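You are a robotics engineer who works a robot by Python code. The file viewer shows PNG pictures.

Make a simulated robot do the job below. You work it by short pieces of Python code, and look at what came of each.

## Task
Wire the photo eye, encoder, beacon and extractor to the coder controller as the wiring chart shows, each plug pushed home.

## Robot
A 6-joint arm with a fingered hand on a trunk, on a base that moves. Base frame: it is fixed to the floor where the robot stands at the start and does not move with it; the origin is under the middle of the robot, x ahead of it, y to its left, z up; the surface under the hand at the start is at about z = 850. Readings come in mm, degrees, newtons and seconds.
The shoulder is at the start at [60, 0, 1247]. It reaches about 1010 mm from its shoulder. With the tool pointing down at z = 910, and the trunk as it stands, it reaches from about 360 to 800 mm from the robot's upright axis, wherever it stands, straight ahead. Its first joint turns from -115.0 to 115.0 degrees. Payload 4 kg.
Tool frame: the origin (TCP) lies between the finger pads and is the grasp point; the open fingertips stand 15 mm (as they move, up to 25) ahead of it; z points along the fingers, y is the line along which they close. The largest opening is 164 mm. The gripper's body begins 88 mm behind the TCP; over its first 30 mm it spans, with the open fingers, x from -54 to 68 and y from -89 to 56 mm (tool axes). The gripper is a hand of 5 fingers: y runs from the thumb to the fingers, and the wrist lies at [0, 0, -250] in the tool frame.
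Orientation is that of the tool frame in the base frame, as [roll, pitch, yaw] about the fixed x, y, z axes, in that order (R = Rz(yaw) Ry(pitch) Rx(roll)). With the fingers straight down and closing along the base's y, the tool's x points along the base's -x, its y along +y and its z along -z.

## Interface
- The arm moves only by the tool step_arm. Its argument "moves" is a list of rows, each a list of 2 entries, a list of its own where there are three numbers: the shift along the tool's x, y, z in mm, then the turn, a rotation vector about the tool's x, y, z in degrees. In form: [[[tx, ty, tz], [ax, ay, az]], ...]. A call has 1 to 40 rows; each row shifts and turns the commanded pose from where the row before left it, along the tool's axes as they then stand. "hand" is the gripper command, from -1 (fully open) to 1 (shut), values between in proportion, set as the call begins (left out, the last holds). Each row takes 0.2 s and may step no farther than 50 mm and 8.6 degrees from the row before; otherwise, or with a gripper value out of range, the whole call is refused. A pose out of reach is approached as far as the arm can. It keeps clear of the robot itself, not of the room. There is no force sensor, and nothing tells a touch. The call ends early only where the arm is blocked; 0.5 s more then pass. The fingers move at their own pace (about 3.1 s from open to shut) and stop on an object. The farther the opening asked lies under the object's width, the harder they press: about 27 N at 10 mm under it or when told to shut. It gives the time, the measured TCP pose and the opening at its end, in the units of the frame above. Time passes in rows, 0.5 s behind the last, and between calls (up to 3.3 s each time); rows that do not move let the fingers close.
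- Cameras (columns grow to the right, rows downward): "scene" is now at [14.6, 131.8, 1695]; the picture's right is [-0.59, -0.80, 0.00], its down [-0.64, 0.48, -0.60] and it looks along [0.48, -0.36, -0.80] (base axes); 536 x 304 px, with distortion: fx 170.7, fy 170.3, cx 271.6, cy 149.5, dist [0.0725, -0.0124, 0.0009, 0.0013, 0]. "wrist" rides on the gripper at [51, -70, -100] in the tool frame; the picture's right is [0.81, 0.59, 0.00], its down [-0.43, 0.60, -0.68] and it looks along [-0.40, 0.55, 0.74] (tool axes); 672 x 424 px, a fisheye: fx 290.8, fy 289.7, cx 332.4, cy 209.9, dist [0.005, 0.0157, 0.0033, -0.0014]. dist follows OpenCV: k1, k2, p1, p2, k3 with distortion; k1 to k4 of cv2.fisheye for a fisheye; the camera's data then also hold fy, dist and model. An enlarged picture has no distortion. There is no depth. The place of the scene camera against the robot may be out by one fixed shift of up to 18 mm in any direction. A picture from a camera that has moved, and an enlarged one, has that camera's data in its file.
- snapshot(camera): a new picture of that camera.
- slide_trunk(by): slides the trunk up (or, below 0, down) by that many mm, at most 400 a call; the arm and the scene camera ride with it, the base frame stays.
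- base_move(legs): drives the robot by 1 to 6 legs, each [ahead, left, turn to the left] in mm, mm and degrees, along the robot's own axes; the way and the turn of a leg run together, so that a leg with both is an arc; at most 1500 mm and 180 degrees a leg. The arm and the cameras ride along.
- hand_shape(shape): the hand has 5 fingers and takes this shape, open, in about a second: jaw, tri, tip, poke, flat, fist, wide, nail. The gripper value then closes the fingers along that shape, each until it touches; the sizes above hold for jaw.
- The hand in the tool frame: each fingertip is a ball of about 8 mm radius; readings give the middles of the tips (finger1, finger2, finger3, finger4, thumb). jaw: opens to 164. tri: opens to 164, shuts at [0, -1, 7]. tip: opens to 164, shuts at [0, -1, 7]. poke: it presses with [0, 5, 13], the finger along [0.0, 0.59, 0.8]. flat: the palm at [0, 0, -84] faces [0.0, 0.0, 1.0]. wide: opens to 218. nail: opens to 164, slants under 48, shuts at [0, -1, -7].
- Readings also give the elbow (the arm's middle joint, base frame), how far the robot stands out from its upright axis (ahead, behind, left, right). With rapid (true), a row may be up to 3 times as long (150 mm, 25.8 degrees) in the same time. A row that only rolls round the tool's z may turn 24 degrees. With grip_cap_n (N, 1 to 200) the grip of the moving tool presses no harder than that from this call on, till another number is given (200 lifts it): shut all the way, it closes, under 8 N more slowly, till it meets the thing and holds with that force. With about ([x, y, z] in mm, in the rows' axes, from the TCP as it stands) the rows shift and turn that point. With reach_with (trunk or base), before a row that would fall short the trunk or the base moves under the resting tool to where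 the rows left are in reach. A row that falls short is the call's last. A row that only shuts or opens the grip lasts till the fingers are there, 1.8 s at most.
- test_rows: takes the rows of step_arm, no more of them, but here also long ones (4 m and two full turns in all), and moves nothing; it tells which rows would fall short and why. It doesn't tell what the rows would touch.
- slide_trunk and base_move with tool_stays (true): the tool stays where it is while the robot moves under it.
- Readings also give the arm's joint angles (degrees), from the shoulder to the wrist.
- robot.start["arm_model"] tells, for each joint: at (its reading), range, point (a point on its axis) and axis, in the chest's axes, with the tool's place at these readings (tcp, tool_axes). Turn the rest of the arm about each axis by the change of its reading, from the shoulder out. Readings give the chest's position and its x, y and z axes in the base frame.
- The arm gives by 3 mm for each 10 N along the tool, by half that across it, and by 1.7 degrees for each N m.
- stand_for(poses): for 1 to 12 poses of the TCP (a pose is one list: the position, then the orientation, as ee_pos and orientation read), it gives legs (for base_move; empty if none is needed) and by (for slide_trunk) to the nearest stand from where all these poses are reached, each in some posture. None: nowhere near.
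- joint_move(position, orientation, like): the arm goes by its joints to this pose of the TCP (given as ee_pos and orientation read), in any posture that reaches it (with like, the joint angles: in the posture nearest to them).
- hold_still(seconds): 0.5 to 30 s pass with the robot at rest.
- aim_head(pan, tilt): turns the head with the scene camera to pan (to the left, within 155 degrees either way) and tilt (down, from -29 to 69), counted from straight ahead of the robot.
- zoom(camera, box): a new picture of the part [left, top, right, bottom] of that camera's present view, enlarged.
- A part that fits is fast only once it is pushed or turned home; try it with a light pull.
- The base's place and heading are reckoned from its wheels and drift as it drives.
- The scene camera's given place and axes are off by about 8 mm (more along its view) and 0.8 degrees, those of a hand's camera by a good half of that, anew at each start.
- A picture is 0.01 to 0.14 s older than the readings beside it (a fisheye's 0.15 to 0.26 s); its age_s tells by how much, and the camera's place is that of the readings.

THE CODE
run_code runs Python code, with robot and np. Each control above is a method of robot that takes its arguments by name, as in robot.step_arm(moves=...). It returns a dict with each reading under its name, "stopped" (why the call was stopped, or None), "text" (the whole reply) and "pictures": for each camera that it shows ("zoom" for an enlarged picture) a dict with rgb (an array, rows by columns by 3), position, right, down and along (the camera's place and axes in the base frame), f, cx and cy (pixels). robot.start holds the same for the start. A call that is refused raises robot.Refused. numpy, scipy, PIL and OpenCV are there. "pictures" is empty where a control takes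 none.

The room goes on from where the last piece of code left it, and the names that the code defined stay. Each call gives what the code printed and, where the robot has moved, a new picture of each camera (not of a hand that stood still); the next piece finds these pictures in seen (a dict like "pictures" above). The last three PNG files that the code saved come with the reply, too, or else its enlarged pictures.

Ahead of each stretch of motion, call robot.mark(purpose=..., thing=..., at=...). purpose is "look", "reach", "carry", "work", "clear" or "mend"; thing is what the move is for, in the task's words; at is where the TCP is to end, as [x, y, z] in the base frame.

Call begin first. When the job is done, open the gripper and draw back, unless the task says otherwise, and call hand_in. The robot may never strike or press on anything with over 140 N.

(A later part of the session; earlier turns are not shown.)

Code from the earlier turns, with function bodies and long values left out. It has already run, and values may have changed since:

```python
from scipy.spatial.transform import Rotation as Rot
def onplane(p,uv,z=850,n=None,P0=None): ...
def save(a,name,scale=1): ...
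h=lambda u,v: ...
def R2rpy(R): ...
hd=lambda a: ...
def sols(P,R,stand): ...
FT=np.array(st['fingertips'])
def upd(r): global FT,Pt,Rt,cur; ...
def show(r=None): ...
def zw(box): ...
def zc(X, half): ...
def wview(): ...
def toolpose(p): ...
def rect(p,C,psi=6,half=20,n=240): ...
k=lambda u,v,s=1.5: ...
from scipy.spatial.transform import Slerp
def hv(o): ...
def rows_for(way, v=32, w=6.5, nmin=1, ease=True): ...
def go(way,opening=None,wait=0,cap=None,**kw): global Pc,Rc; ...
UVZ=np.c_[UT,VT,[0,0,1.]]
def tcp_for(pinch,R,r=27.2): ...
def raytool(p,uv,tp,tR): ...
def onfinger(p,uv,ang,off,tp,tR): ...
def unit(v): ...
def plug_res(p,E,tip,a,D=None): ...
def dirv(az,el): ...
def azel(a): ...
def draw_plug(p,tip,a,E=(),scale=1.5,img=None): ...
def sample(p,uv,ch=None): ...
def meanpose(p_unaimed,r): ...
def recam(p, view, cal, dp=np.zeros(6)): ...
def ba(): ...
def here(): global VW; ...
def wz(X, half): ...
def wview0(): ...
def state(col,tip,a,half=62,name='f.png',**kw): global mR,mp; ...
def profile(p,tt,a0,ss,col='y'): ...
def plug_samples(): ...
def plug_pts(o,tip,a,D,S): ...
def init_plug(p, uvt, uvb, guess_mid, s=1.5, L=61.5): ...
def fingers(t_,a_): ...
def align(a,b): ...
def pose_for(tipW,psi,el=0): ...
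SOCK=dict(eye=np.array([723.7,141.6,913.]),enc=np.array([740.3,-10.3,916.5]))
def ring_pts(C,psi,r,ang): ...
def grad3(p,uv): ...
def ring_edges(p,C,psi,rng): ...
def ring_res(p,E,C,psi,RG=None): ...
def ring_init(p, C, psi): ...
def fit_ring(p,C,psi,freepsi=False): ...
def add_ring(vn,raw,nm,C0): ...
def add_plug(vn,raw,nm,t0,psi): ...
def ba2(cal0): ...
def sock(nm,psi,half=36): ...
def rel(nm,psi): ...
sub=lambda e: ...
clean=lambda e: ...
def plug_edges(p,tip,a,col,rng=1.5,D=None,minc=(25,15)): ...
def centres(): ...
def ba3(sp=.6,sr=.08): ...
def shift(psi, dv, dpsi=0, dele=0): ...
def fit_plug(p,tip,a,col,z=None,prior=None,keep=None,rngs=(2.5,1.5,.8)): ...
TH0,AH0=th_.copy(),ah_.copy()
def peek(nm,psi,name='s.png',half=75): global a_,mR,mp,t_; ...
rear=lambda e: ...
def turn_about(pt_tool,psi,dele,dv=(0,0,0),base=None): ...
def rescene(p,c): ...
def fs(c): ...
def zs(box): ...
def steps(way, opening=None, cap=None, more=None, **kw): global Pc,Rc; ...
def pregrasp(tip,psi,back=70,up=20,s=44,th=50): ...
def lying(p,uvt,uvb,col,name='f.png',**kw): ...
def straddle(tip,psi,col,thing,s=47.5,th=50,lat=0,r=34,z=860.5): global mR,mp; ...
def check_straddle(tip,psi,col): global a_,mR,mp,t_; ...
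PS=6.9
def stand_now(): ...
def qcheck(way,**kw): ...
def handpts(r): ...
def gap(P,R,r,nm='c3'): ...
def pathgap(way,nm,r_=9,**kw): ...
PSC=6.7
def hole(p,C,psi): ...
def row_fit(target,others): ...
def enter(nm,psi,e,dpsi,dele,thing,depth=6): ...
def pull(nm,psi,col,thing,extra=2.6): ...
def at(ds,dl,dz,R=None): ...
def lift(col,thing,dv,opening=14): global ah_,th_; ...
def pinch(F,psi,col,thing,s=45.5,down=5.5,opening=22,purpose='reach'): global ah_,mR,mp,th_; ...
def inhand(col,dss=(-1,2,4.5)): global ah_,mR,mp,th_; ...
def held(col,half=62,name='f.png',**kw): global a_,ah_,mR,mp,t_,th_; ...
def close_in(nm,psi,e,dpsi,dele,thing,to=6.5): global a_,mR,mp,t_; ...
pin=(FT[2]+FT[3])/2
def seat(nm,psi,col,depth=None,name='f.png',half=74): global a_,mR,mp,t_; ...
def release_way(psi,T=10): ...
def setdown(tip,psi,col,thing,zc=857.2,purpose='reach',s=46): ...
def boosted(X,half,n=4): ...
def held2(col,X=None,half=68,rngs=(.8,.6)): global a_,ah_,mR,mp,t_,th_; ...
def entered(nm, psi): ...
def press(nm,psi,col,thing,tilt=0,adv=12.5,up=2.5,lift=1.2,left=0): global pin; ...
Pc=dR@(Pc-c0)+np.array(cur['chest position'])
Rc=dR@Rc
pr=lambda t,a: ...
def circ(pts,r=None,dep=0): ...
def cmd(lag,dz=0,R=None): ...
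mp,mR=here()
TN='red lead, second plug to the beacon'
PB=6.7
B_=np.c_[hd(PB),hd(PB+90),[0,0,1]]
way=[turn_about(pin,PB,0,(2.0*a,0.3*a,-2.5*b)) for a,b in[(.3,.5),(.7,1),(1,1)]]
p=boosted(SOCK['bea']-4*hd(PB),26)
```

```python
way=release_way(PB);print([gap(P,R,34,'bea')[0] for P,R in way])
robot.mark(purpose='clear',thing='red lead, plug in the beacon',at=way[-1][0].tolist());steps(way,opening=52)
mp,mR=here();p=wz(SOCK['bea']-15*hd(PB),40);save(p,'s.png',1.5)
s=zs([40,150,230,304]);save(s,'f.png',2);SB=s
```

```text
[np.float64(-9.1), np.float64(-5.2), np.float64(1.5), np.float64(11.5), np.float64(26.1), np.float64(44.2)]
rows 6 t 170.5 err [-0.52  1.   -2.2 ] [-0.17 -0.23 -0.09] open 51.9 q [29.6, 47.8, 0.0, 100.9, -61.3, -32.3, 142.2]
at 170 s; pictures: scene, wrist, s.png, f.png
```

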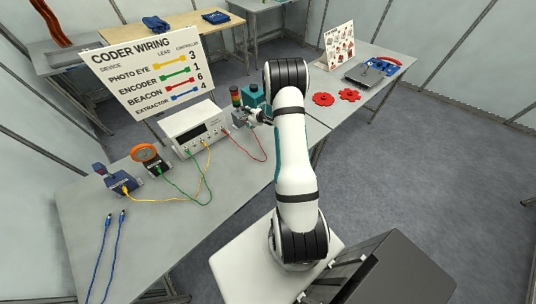

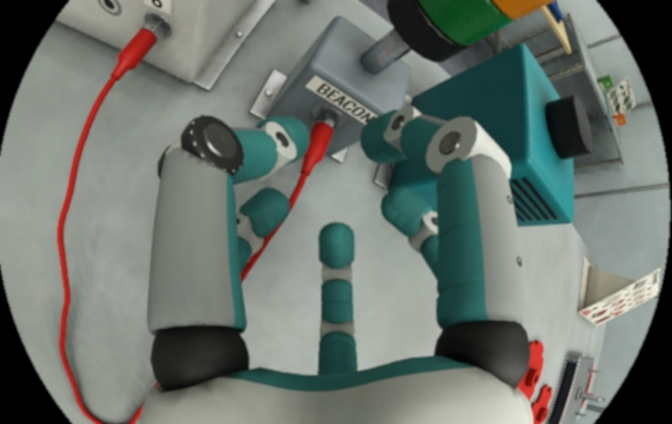

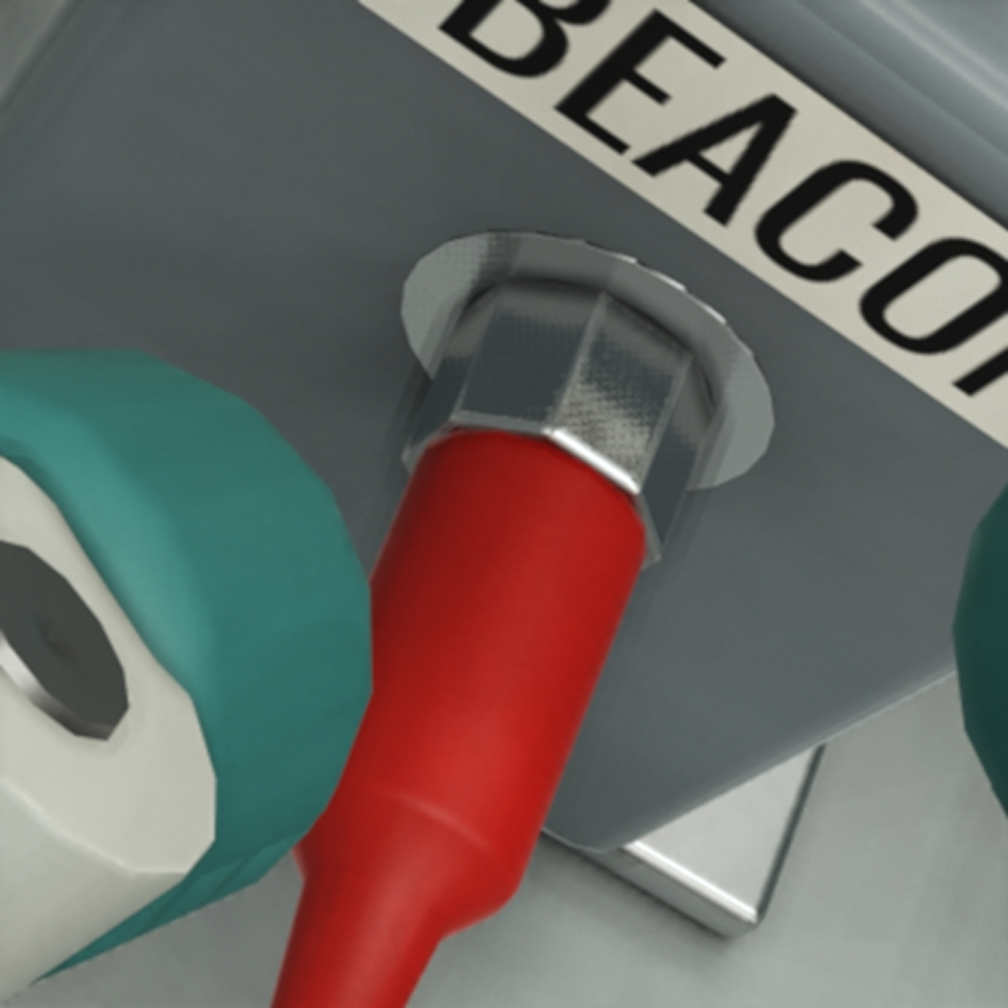

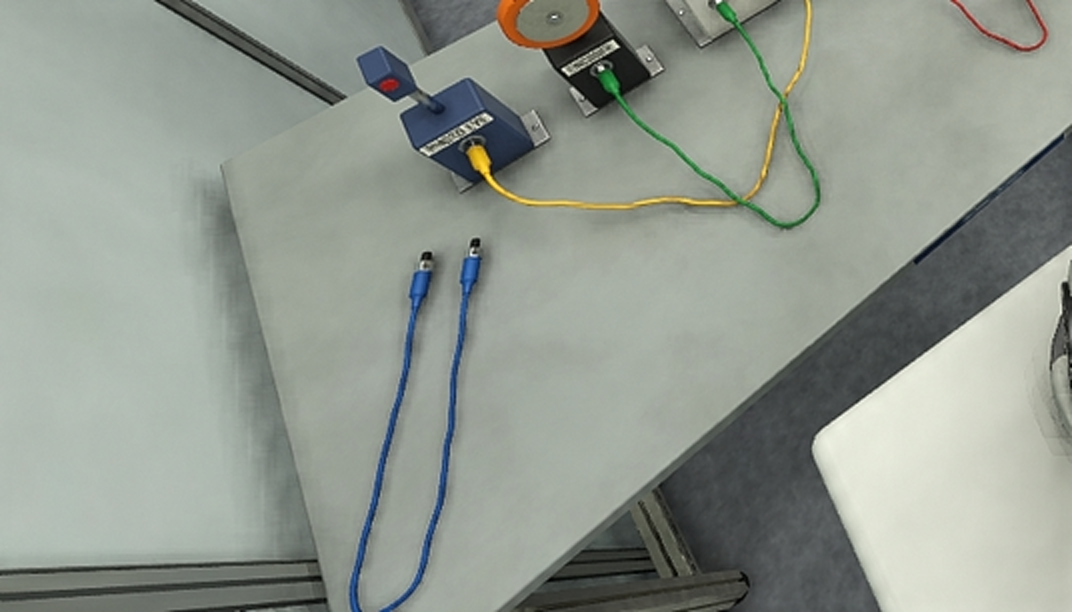

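```python
legs=[(475,240),(466,297),(457,360),(450,430),(440,505),(422,575),(400,602),(372,615),(355,590),(368,530),(385,450),(405,375),(415,310),(427,254)]
X=np.array([onplane(SB,h(*q),853 if 0<i<len(legs)-1 else 857.3) for i,q in enumerate(legs)]);print(X.round());print('cable',np.linalg.norm(np.diff(X[1:-1],axis=0),axis=1).sum())
s=zs([85,190,145,250]);save(s,'f.png',2);S2=s
yel=[(490,178),(520,200),(600,207),(680,200),(745,203),(768,165),(782,105),(805,60)]
print(np.array([onplane(SB,h(*q),853) for q in yel]).round())
gre=[(660,135),(745,203),(790,226),(818,190),(785,105),(760,60)]
print(np.array([onplane(SB,h(*q),853) for q in gre]).round())
print('edge',onplane(SB,h(222,165),850),onplane(SB,h(325,600),850),onplane(SB,h(500,608),850),onplane(SB,h(1060,130),850))
```

```text
[[644. 183. 857.]
 [584. 205. 853.]
 [520. 225. 853.]
 [455. 242. 853.]
 [392. 260. 853.]
 [345. 282. 853.]
 [335. 301. 853.]
 [340. 322. 853.]
 [368. 331. 853.]
 [411. 317. 853.]
 [473. 296. 853.]
 [536. 270. 853.]
 [602. 252. 853.]
 [658. 229. 857.]]
cable 571.0342682134858
[[ 719.  155.  853.]
 [ 668.  132.  853.]
 [ 603.   58.  853.]
 [ 555.  -21.  853.]
 [ 506.  -82.  853.]
 [ 536. -123.  853.]
 [ 605. -171.  853.]
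 [ 652. -224.  853.]]
[[ 655.  -29.  853.]
 [ 506.  -82.  853.]
 [ 448. -113.  853.]
 [ 470. -159.  853.]
 [ 603. -174.  853.]
 [ 688. -174.  853.]]
edge [931.64 414.81 850.  ] [377.27 355.24 850.  ] [279.33 232.92 850.  ] [ 361.86 -444.31  850.  ]
at 170 s; pictures: f.png
```

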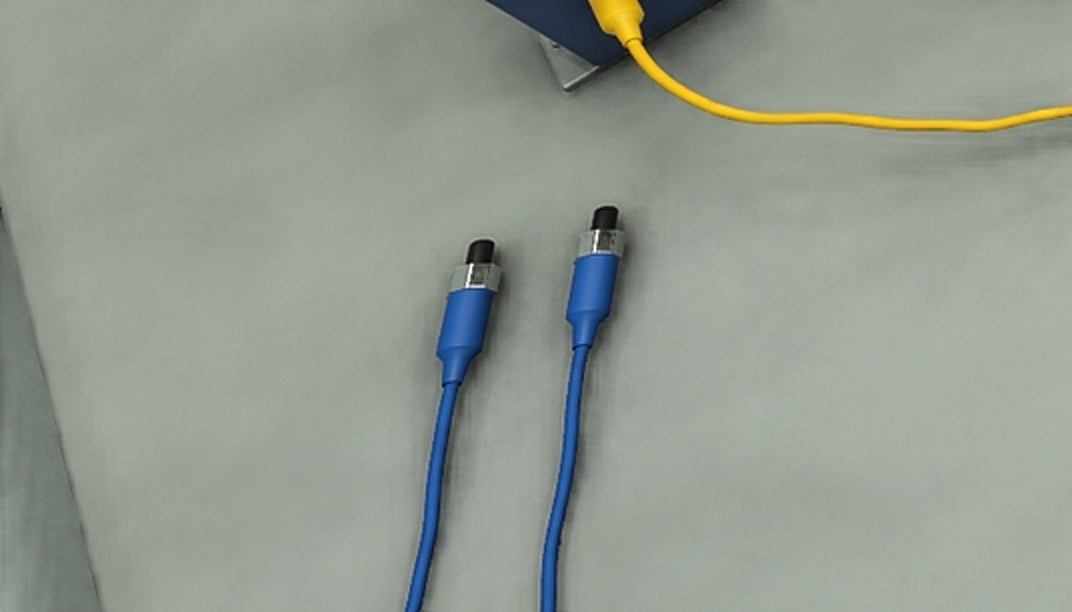

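```python
b1=onplane(S2,h(605,211),857.3);b1t=onplane(S2,h(582,347),857.3);pb1=azel(unit(b1-b1t))[0]
b2=onplane(S2,h(482,244),857.3);b2t=onplane(S2,h(452,383),857.3);pb2=azel(unit(b2-b2t))[0]
print(b1,pb1,np.linalg.norm(b1-b1t),b2,pb2,np.linalg.norm(b2-b2t))
Pa,Ra=pregrasp(b1,pb1,back=16,up=16,s=46);print(Pc,Pa)
sl=Slerp([0,1],Rot.from_matrix([Rc,Ra]))
way=[(np.array([668,-370,1012.]),sl(.15).as_matrix()),(np.array([612,-20,1015.]),sl(.62).as_matrix()),(Pa+[-8,-28,42],sl(.96).as_matrix()),(Pa,Ra)]
Q=qcheck(way,v=46,w=7.8);print(Q[-1],len(Q));pathgap(way,'c3',r_=34,v=46,w=7.8)
rows,PP,RR=rows_for(way,v=46,w=7.8)
obs=[SOCK['eye']-s_*hd(PS) for s_ in(10,30,50)]+[np.array([655,118,905.]),np.array([630,95,885.])]
print(min(np.linalg.norm(P+R@x-o)-rad for P,R in zip(PP,RR) for x,rad in handpts(34) for o in obs))
print(robot.test_rows(moves=rows)['text'][:400])
```

```text
[642.76 182.3  857.3 ] -18.508874549655204 61.54613086896352 [658.76 228.82 857.3 ] -18.94786914008611 61.31592410966901
[ 723.52 -549.2   983.7 ] [599.2  196.89 912.85]
q min [-58.  31.  62. -60. -55.  49.] max [ 29.  71. 129. 115. -31. 141.] step [ 7.  7. 10. 13.  3.  6.]
[-57.68  71.18   0.    62.36 114.54 -54.8   48.53] 20
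least gap to the face 47.8
61.761077809966906
every row is in reach
fingertips at the last pose, as now bent (base frame): [[623.0, 189.0, 933.0], [599.0, 164.0, 915.0], [580.0, 182.0, 887.0], [593.0, 220.0, 886.0], [619.0, 225.0, 915.0]]
at 170 s; pictures: scene, wrist
```

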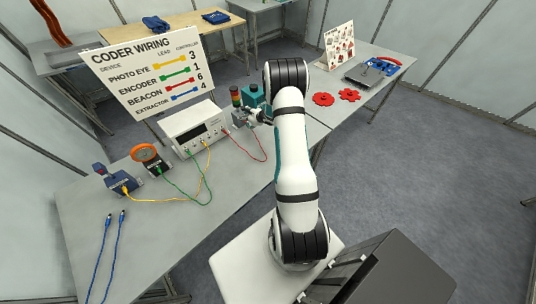

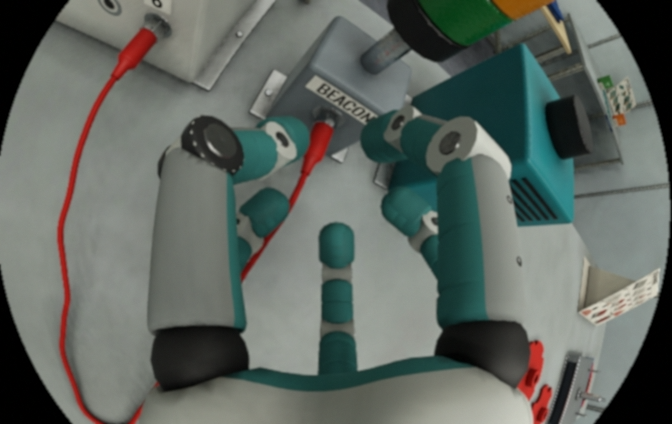

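```python
TN='blue lead (extractor), first plug'
robot.mark(purpose='reach',thing=TN,at=Pa.tolist());go(way,v=46,w=7.8)
D2,F=check_straddle(b1,pb1,'b');print(mp-Pc)
```

```text
rows 20 t 175.1 err [ 0.3   2.31 -2.35] [ 0.06 -0.11  0.16] open 52.1 q [-57.7, 70.9, 0.0, 63.0, 114.0, -54.5, 49.2]
fit [643.32 182.13 856.38] [-19.43  -1.56] 75 0.084
[[ 33.55  -0.67   5.9 ]
 [ 10.33  31.64   7.  ]
 [-27.61  19.94   7.6 ]
 [-27.5  -19.56   6.4 ]
 [ 10.82 -32.65   5.3 ]] 
pair along,left,up [-59.85 -19.02  26.4 ] [-61.44  20.45  27.26]
[-0.37  2.1  -2.38]
at 175 s; pictures: scene, wrist, f.png
```

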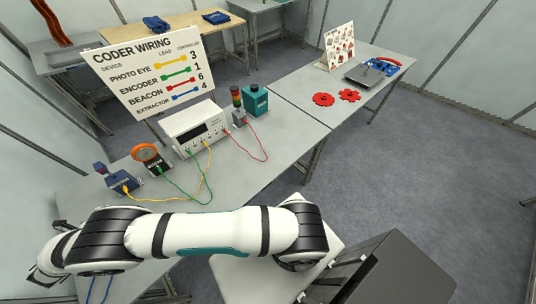

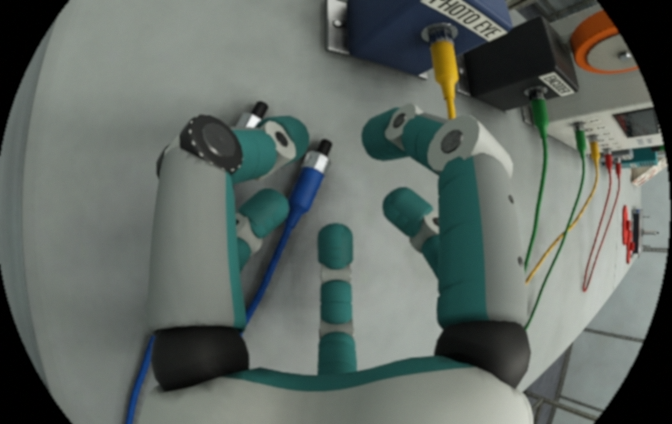

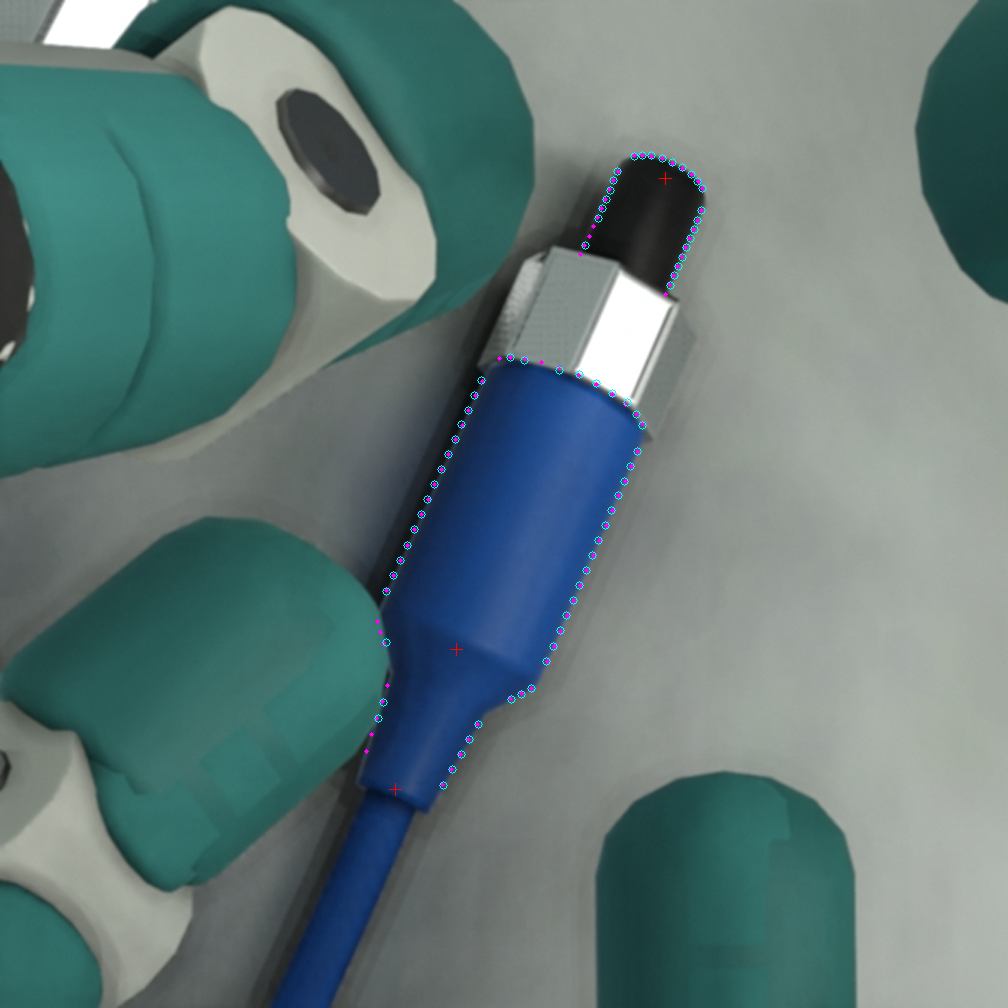

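```python
pe=wz(SOCK['eye']-10*hd(PS),24);save(pe,'a.png',1.3)
pe=wz(SOCK['enc']-10*hd(PS),20);save(pe,'b.png',1.3)
tip=np.array([643.2,182.2,857.3]);psi=-19.3
F,m,u=setdown(tip,psi,'b',TN)
```

```text
rows 6 t 176.8 err [-0.93  3.53  0.4 ] [-0.06  0.15  0.36] open 52.1 q [-56.7, 75.5, 0.0, 58.2, 114.3, -54.3, 48.5]
fit [643.61 183.32 856.85] [-19.76  -2.23] 78 0.079
[[ 33.55  -0.67   5.9 ]
 [ 10.33  31.64   7.  ]
 [-26.76  19.9    6.3 ]
 [-26.39 -19.09   6.4 ]
 [ 10.82 -32.65   5.3 ]] 
pair along,left,up [-47.87 -20.13   0.23] [-48.18  18.87   0.35]
pair [-47.98  -0.63   2.15] u -26.6 z 859.0
at 177 s; pictures: scene, wrist, a.png, b.png, f.png
```

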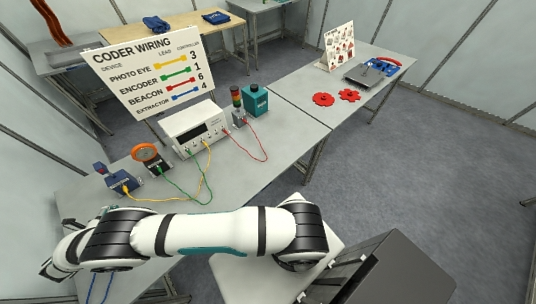

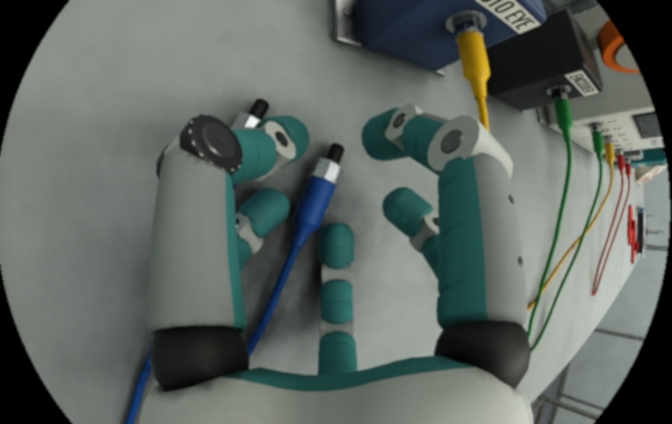

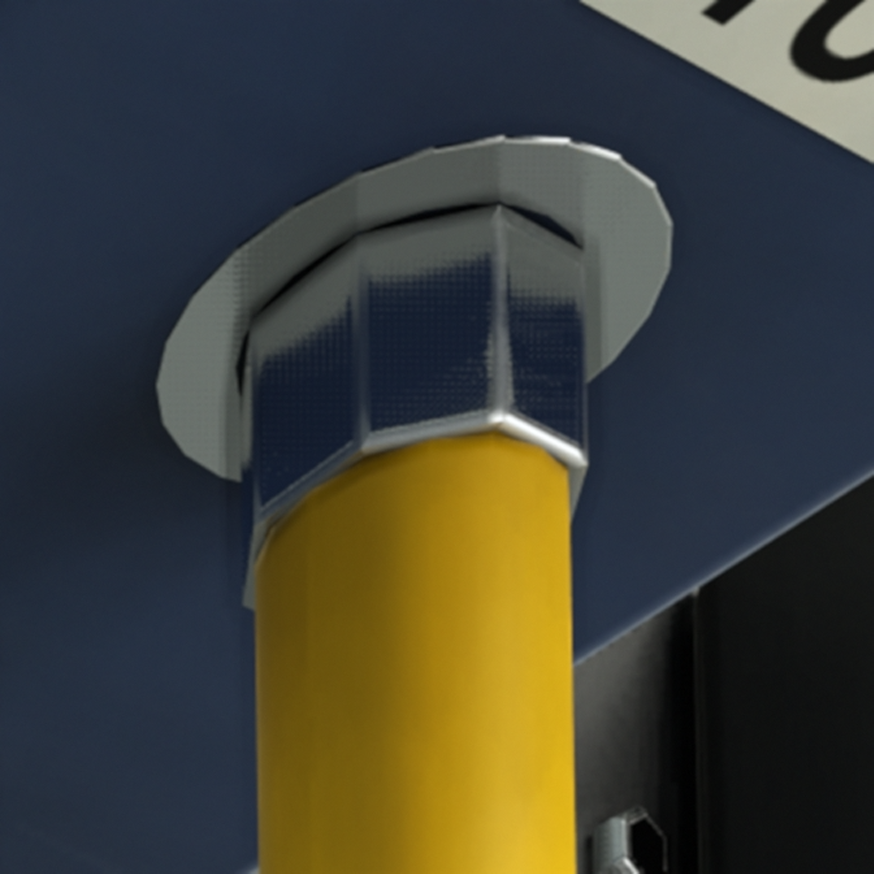

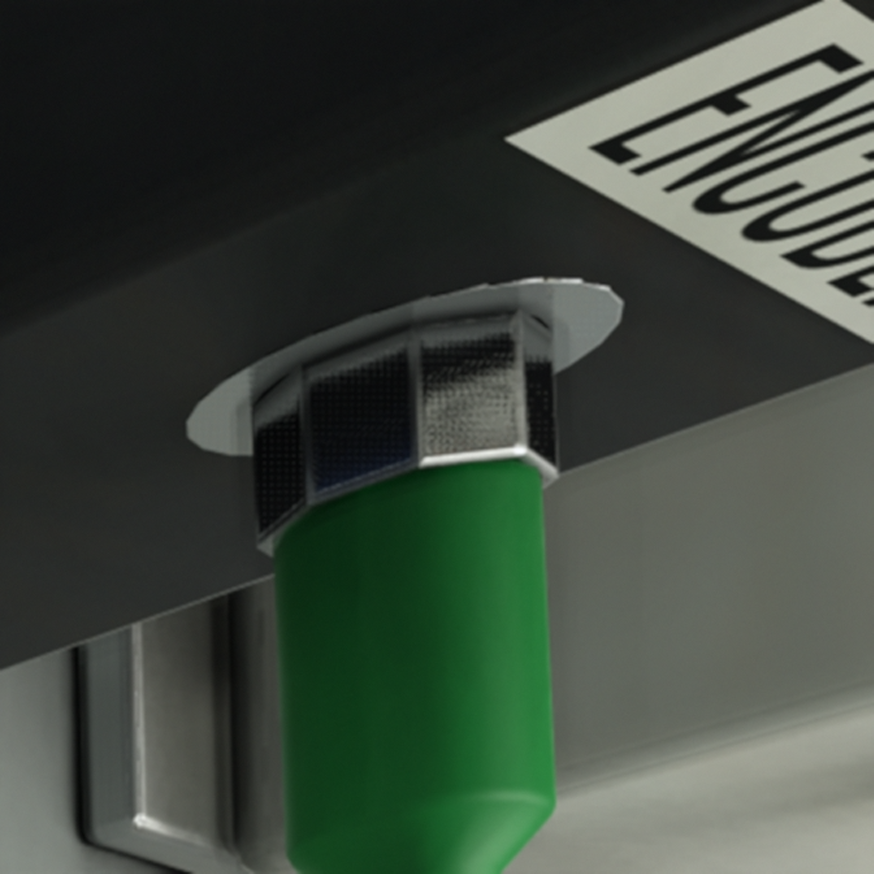

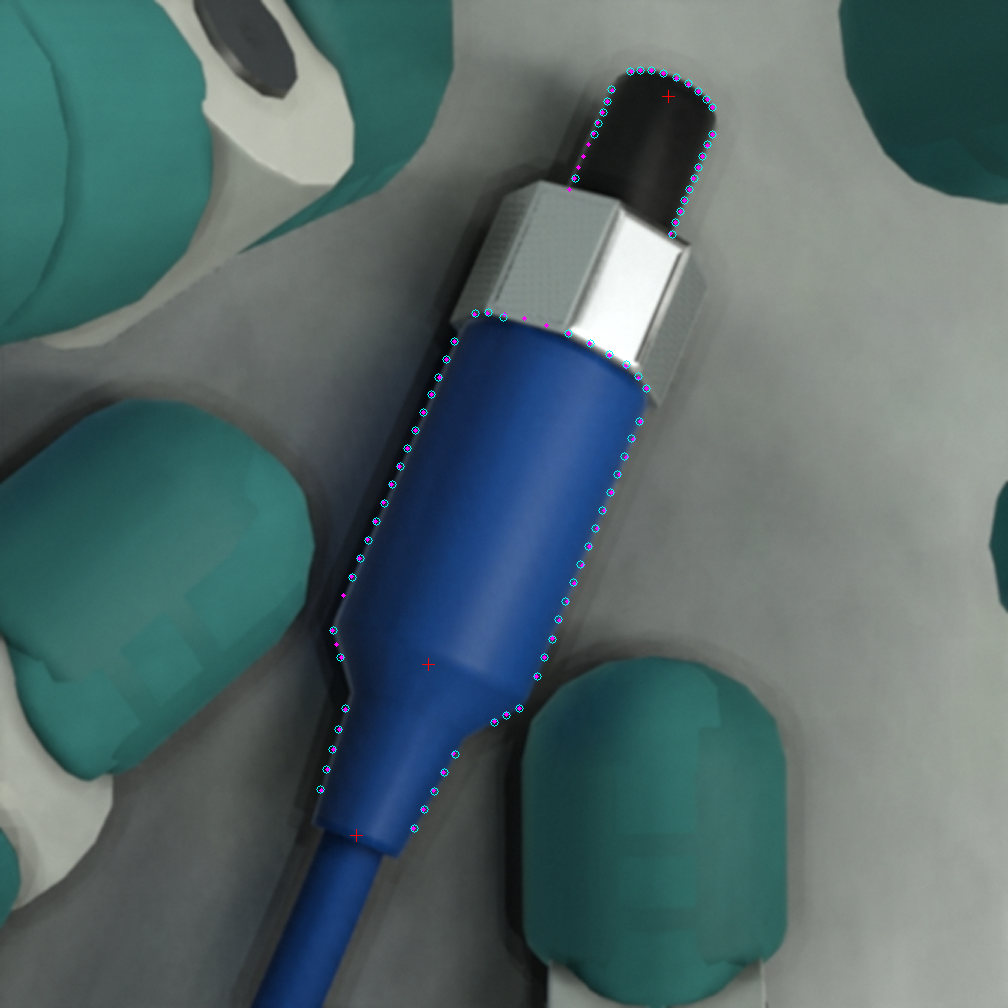

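```python
p=pinch(F,psi,'b',TN,opening=19)
th_,ah_=TH0+1.5*AH0,AH0.copy();p=held('b',half=68)
```

```text
[ 2.52 -0.31 -5.5 ]
rows 4 t 178.7 err [-2.35  1.04 -1.8 ] [-0.15 -0.04  0.53] open 33.4 q [-56.5, 76.1, 0.0, 58.1, 113.6, -54.0, 49.1]
[[  7.96  -0.88  -4.4 ]
 [  3.26   8.74  -1.6 ]
 [ -8.67  12.43   1.  ]
 [ -7.6  -14.14   1.  ]
 [  3.27 -10.71  -1.6 ]]
rows 2 t 179.2 err [-1.45  1.14 -1.6 ] [-0.15 -0.04  0.43] open 33.4 q [-56.5, 75.7, 0.0, 58.3, 113.8, -54.1, 48.9]
[[  7.96  -0.88  -4.4 ]
 [  3.26   8.74  -1.6 ]
 [ -8.67  12.43   1.  ]
 [ -7.6  -14.14   1.  ]
 [  3.27 -10.71  -1.6 ]]
tip [648.66 182.07 871.57] azel [-18.16   1.78] 42 0.068 | in hand [17.98 -1.36 34.07] [ 0.67 -0.01  0.75] 48.3
[[-35.37   0.03  18.14]
 [-36.54  -9.59  12.79]
 [-42.59 -13.24   2.18]
 [-41.54  13.33   2.89]
 [-36.28   9.86  12.74]]
at 179 s; pictures: scene, wrist, s.png, f.png
```

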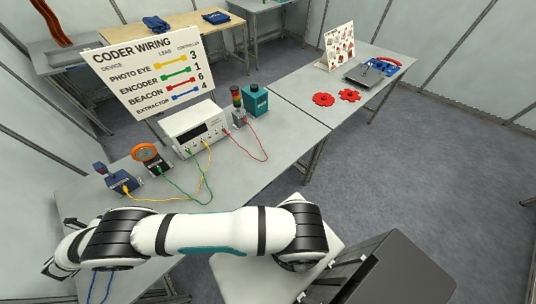

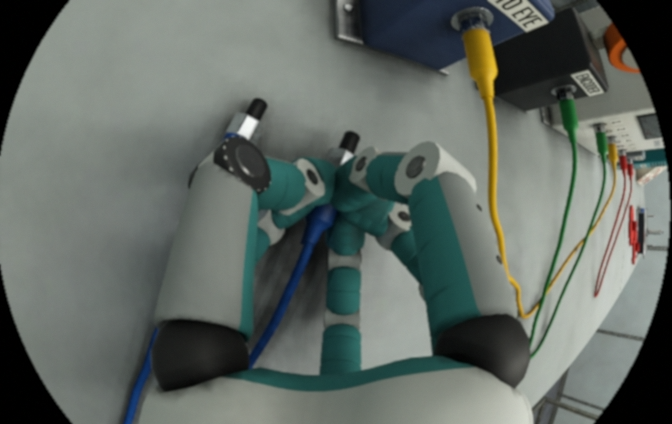

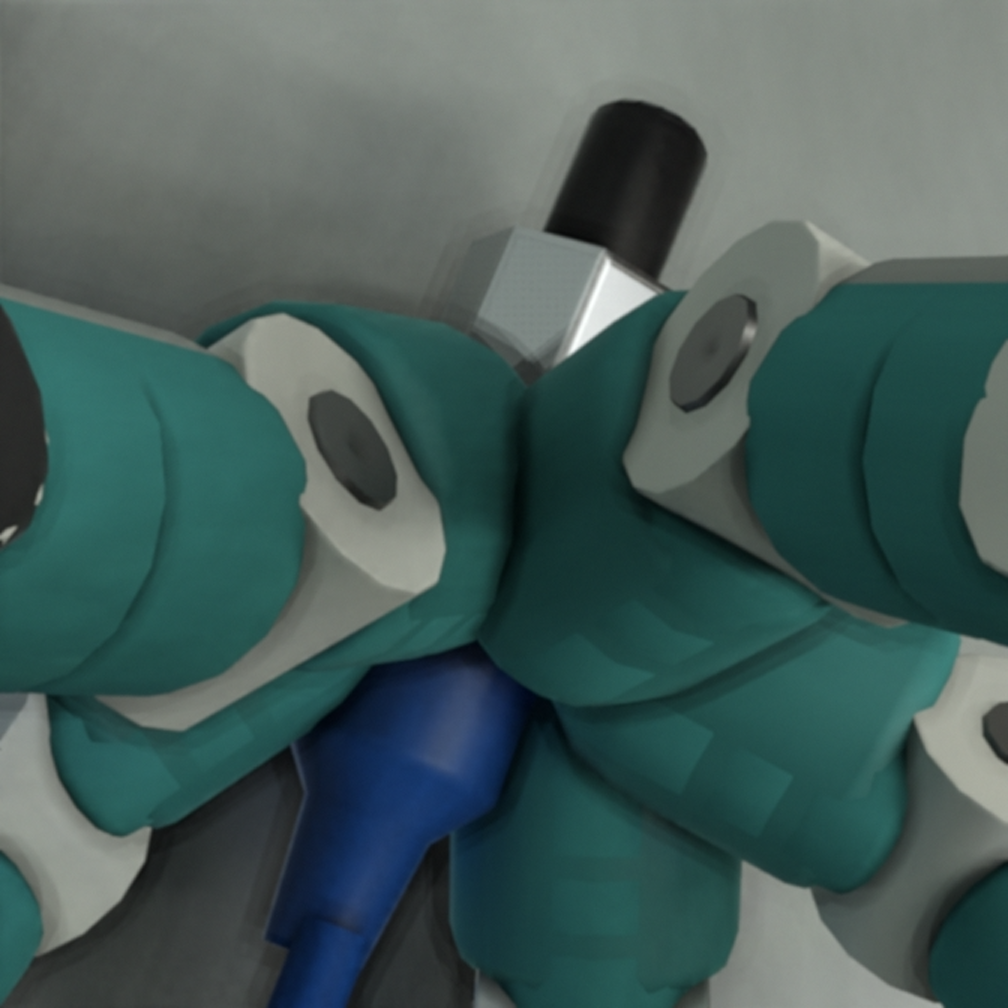

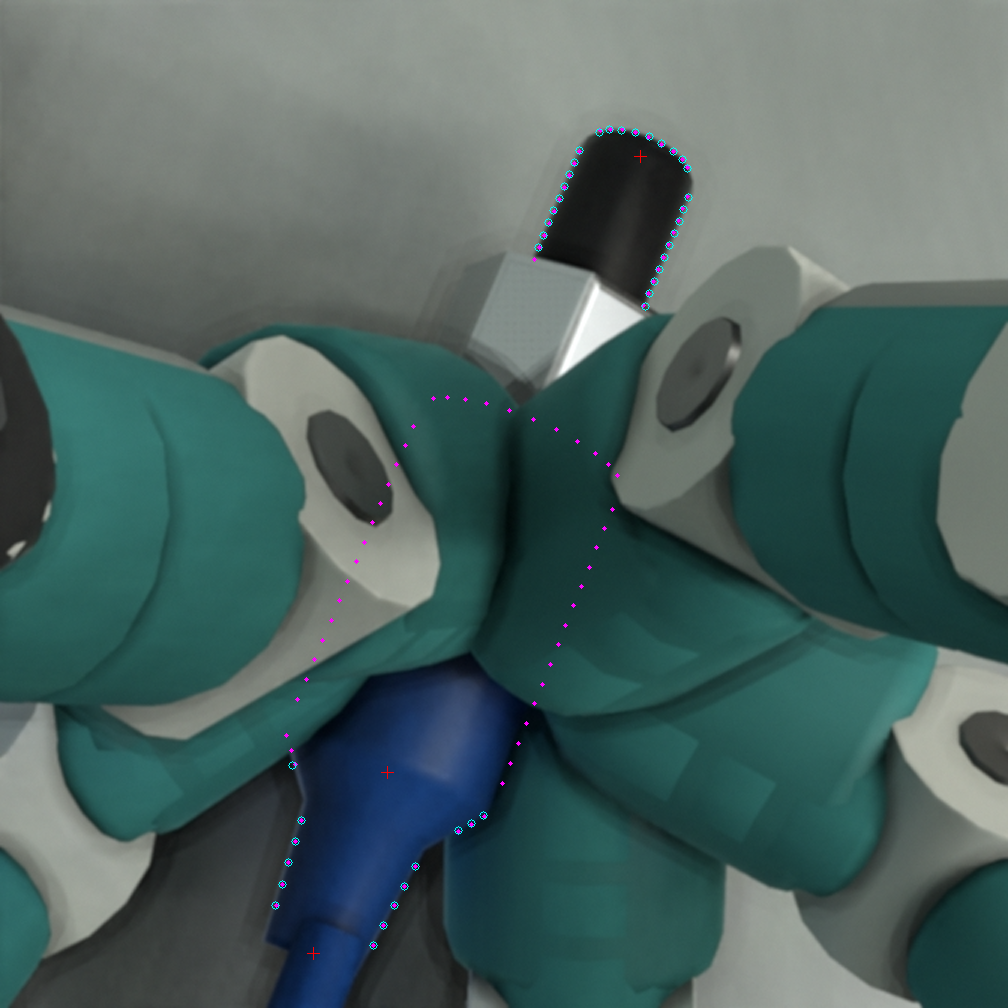

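```python
TN='blue lead (extractor), first plug to controller socket 4'
SOCK['c4']=np.array([773.9,-304.2,917.9])
Pe,Re=pose_for(SOCK['c4']-22*hd(PSC)+[0,0,2.5],PSC,0)
way=[pose_for([632,160,935],-15,0),pose_for([612,20,1005],-8,0),pose_for([628,-215,1012],0,0),pose_for([690,-312,965],6,0),(Pe,Re)]
Q=qcheck(way,v=36,w=7);g=pathgap(way,'c4',v=36,w=7);print(Q[-1],len(Q))
rows,PP,RR=rows_for(way,v=36,w=7)
obs=[SOCK[n]-s_*hd(PS) for s_ in(10,30,50) for n in('eye','enc','c1','c3')]
print(min(np.linalg.norm(P+R@x-o)-rad for P,R in zip(PP,RR) for x,rad in handpts(12) for o in obs))
robot.mark(purpose='carry',thing=TN,at=Pe.tolist())
go(way,v=36,w=7);print(FT@UVZ)
p=held('b',half=68,rngs=(1.5,.8));ps=sock('c4',PSC);e=rel('c4',PSC);x=row_fit(4,[5]);save(ps,'s.png')
```

```text
q min [-56.  24.  61. -16. -53.  49.] max [  4.  73. 136. 114. -27. 116.] step [ 7.  7.  9. 13.  3.  6.]
least gap to the face 41.8
[  3.54  47.43   0.   111.14 -15.77 -27.26 115.63] 21
25.2151751391591
rows 21 t 183.8 err [-0.6   0.7  -0.27] [-0.03  0.12 -0.12] open 33.2 q [3.1, 46.9, 0.0, 111.7, -14.6, -27.4, 115.0]
[[  7.96  -0.88  -4.4 ]
 [  3.26   8.74  -1.6 ]
 [ -8.67  12.43   1.  ]
 [ -7.6  -14.14   1.  ]
 [  3.27 -10.71  -1.6 ]]
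tip [ 752.23 -306.4   919.31] azel [ 6.73 -1.59] 37 0.06 | in hand [17.87 -1.87 34.61] [ 0.65 -0.02  0.76] 49.8
[[-36.21  -0.39  17.6 ]
 [-37.26 -10.    12.21]
 [-43.03 -13.61   1.43]
 [-41.91  12.94   2.21]
 [-36.94   9.45  12.2 ]]
socket c4 [ 779.47 -303.33  913.4 ] 130 0.58
tip - socket (along,left,up) [-27.41   0.12   5.91] axis [ 0.03 -1.59]
 hole 4 5.03 hole 5 4.99
row fit [ 779.01 -303.17  913.96] 0.0
at 184 s; pictures: scene, wrist, f.png, s.png
```

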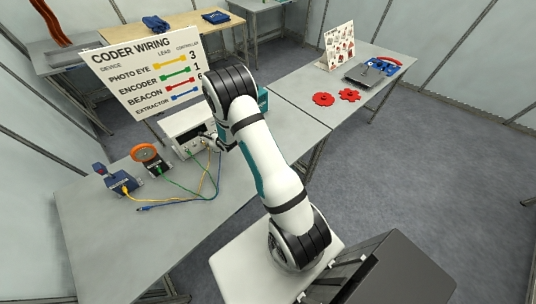

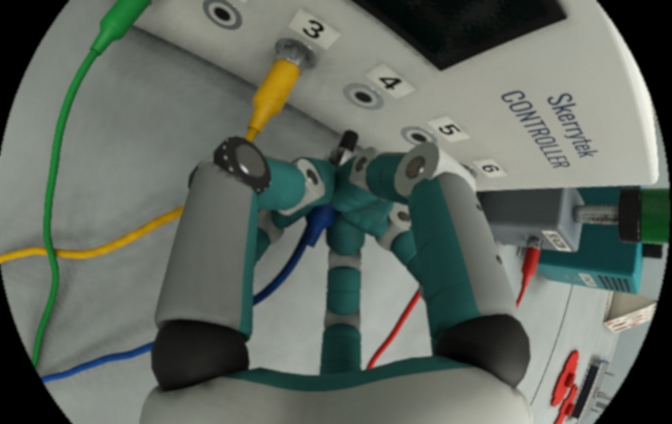

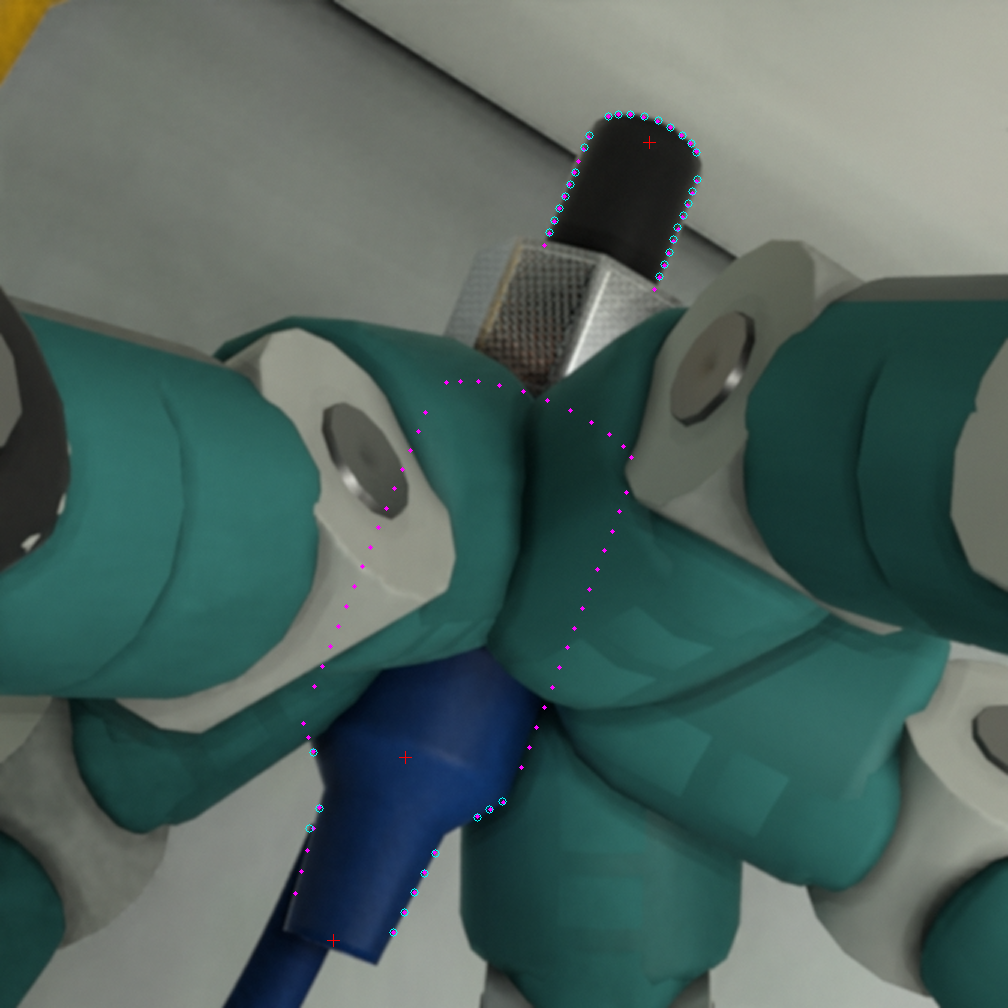

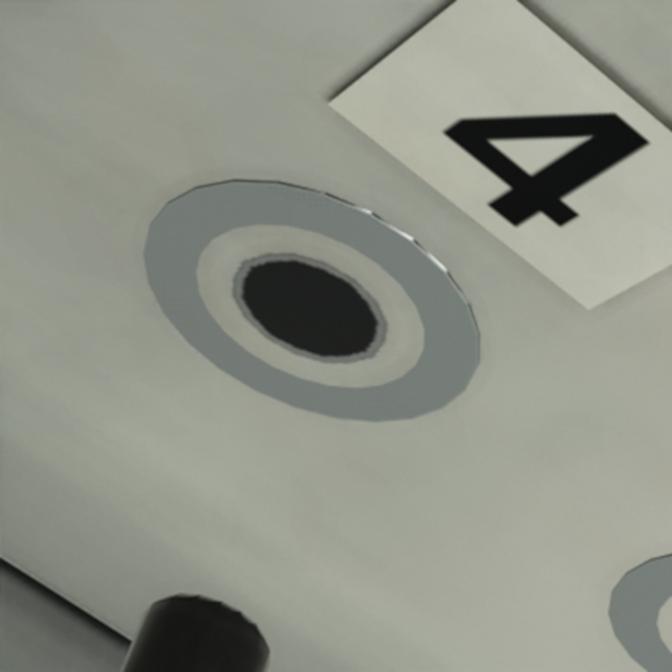

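```python
w=robot.snapshot(camera='wrist');print({k_:v for k_,v in w.items() if k_ in('t','ee_pos','orientation','chest position','robot x, y, heading')},w['pictures']['wrist'].get('age_s'))
print(cur['ee_pos'],cur['orientation'],cur['chest position'],cur['robot x, y, heading'],Pc)
p=held('b',half=68,rngs=(1.5,.8));ps=sock('c4',PSC);e=rel('c4',PSC);x=row_fit(4,[5]);print(mp-Pc)
s=zs([110,130,250,230]);save(s,'s.png',2);S3=s
```

```text
{} 0.235
[714.4, -311.3, 929.4] [-161.0, -45.1, -20.1] [1.6, -303.2, 1246.2] [-2.1, -302.7, 0.2] [ 715.   -312.    929.67]
tip [ 752.26 -306.42  919.2 ] azel [ 6.58 -1.97] 37 0.059 | in hand [17.81 -1.85 34.71] [ 0.64 -0.01  0.77] 50.2
[[-36.36  -0.46  17.47]
 [-37.35 -10.07  12.08]
 [-43.03 -13.7    1.26]
 [-41.99  12.86   2.04]
 [-37.08   9.37  12.06]]
socket c4 [ 779.58 -303.34  913.26] 130 0.57
tip - socket (along,left,up) [-27.48   0.12   5.94] axis [-0.12 -1.97]
 hole 4 5.04 hole 5 4.99
row fit [ 779.01 -303.16  913.97] 0.0
[-0.11 -0.07 -0.63]
at 184 s; pictures: f.png, s.png
```

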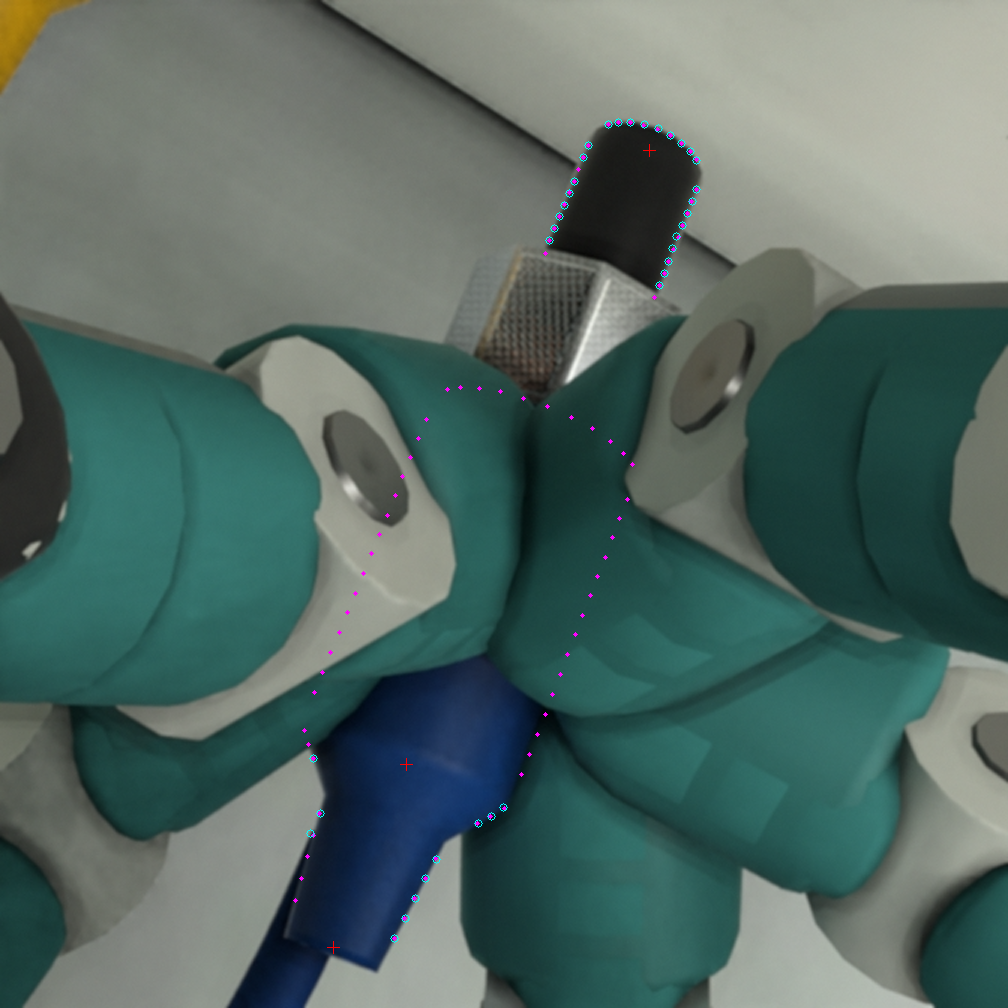

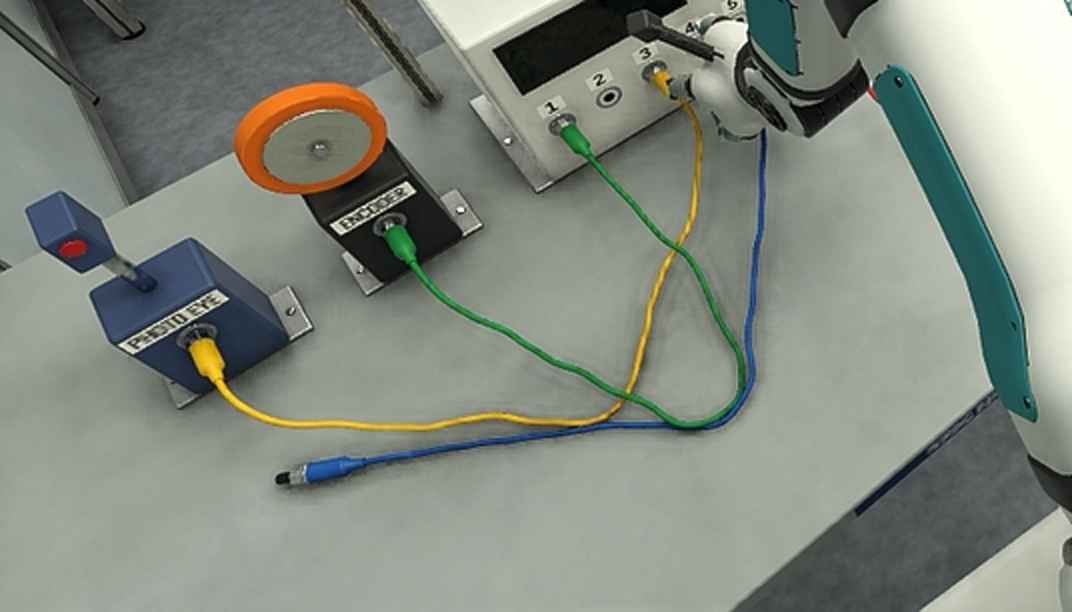

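```python
print('c2 in scene',onplane(S3,h(609,97),n=hd(PSC),P0=SOCK['c2']),SOCK['c2'])
SOCK['c4']=np.array([774.2,-304.2,917.6]);e=rel('c4',PSC)
e=close_in('c4',PSC,e,0,1.4,TN,to=9)
p=held('b',half=68,rngs=(1.2,.8));ps=sock('c4',PSC);e=rel('c4',PSC);x=row_fit(4,[5,2]);save(ps,'s.png')
```

```text
c2 in scene [ 763.2  -211.43  918.03] [ 763.49 -213.91  918.23]
tip - socket (along,left,up) [-22.05   0.35   1.6 ] axis [-0.12 -1.97]
rows 4 t 184.8 err [ 1.13  1.36 -0.34] [-0.06 -0.14  0.2 ] open 33.2 q [2.9, 48.7, 0.0, 109.5, -14.6, -28.5, 115.0]
tip - socket (along,left,up) [-8.54  1.5  -0.09] axis [ 0.22 -0.45]
tip [ 765.56 -303.54  917.46] azel [7.33 0.05] 41 0.047 | in hand [17.79 -2.02 34.77] [ 0.65 -0.02  0.76] 49.7
[[-36.24  -0.35  17.84]
 [-37.35  -9.96  12.46]
 [-43.15 -13.56   1.69]
 [-41.92  13.     2.45]
 [-36.94   9.48  12.43]]
socket c4 [ 776.4  -303.51  917.13] 69 0.5
tip - socket (along,left,up) [-10.77   1.23   0.33] axis [0.63 0.05]
 hole 4 5.02 hole 2 5.09
row fit [ 775.62 -303.22  918.27] 0.04
at 185 s; pictures: scene, wrist, f.png, s.png
```

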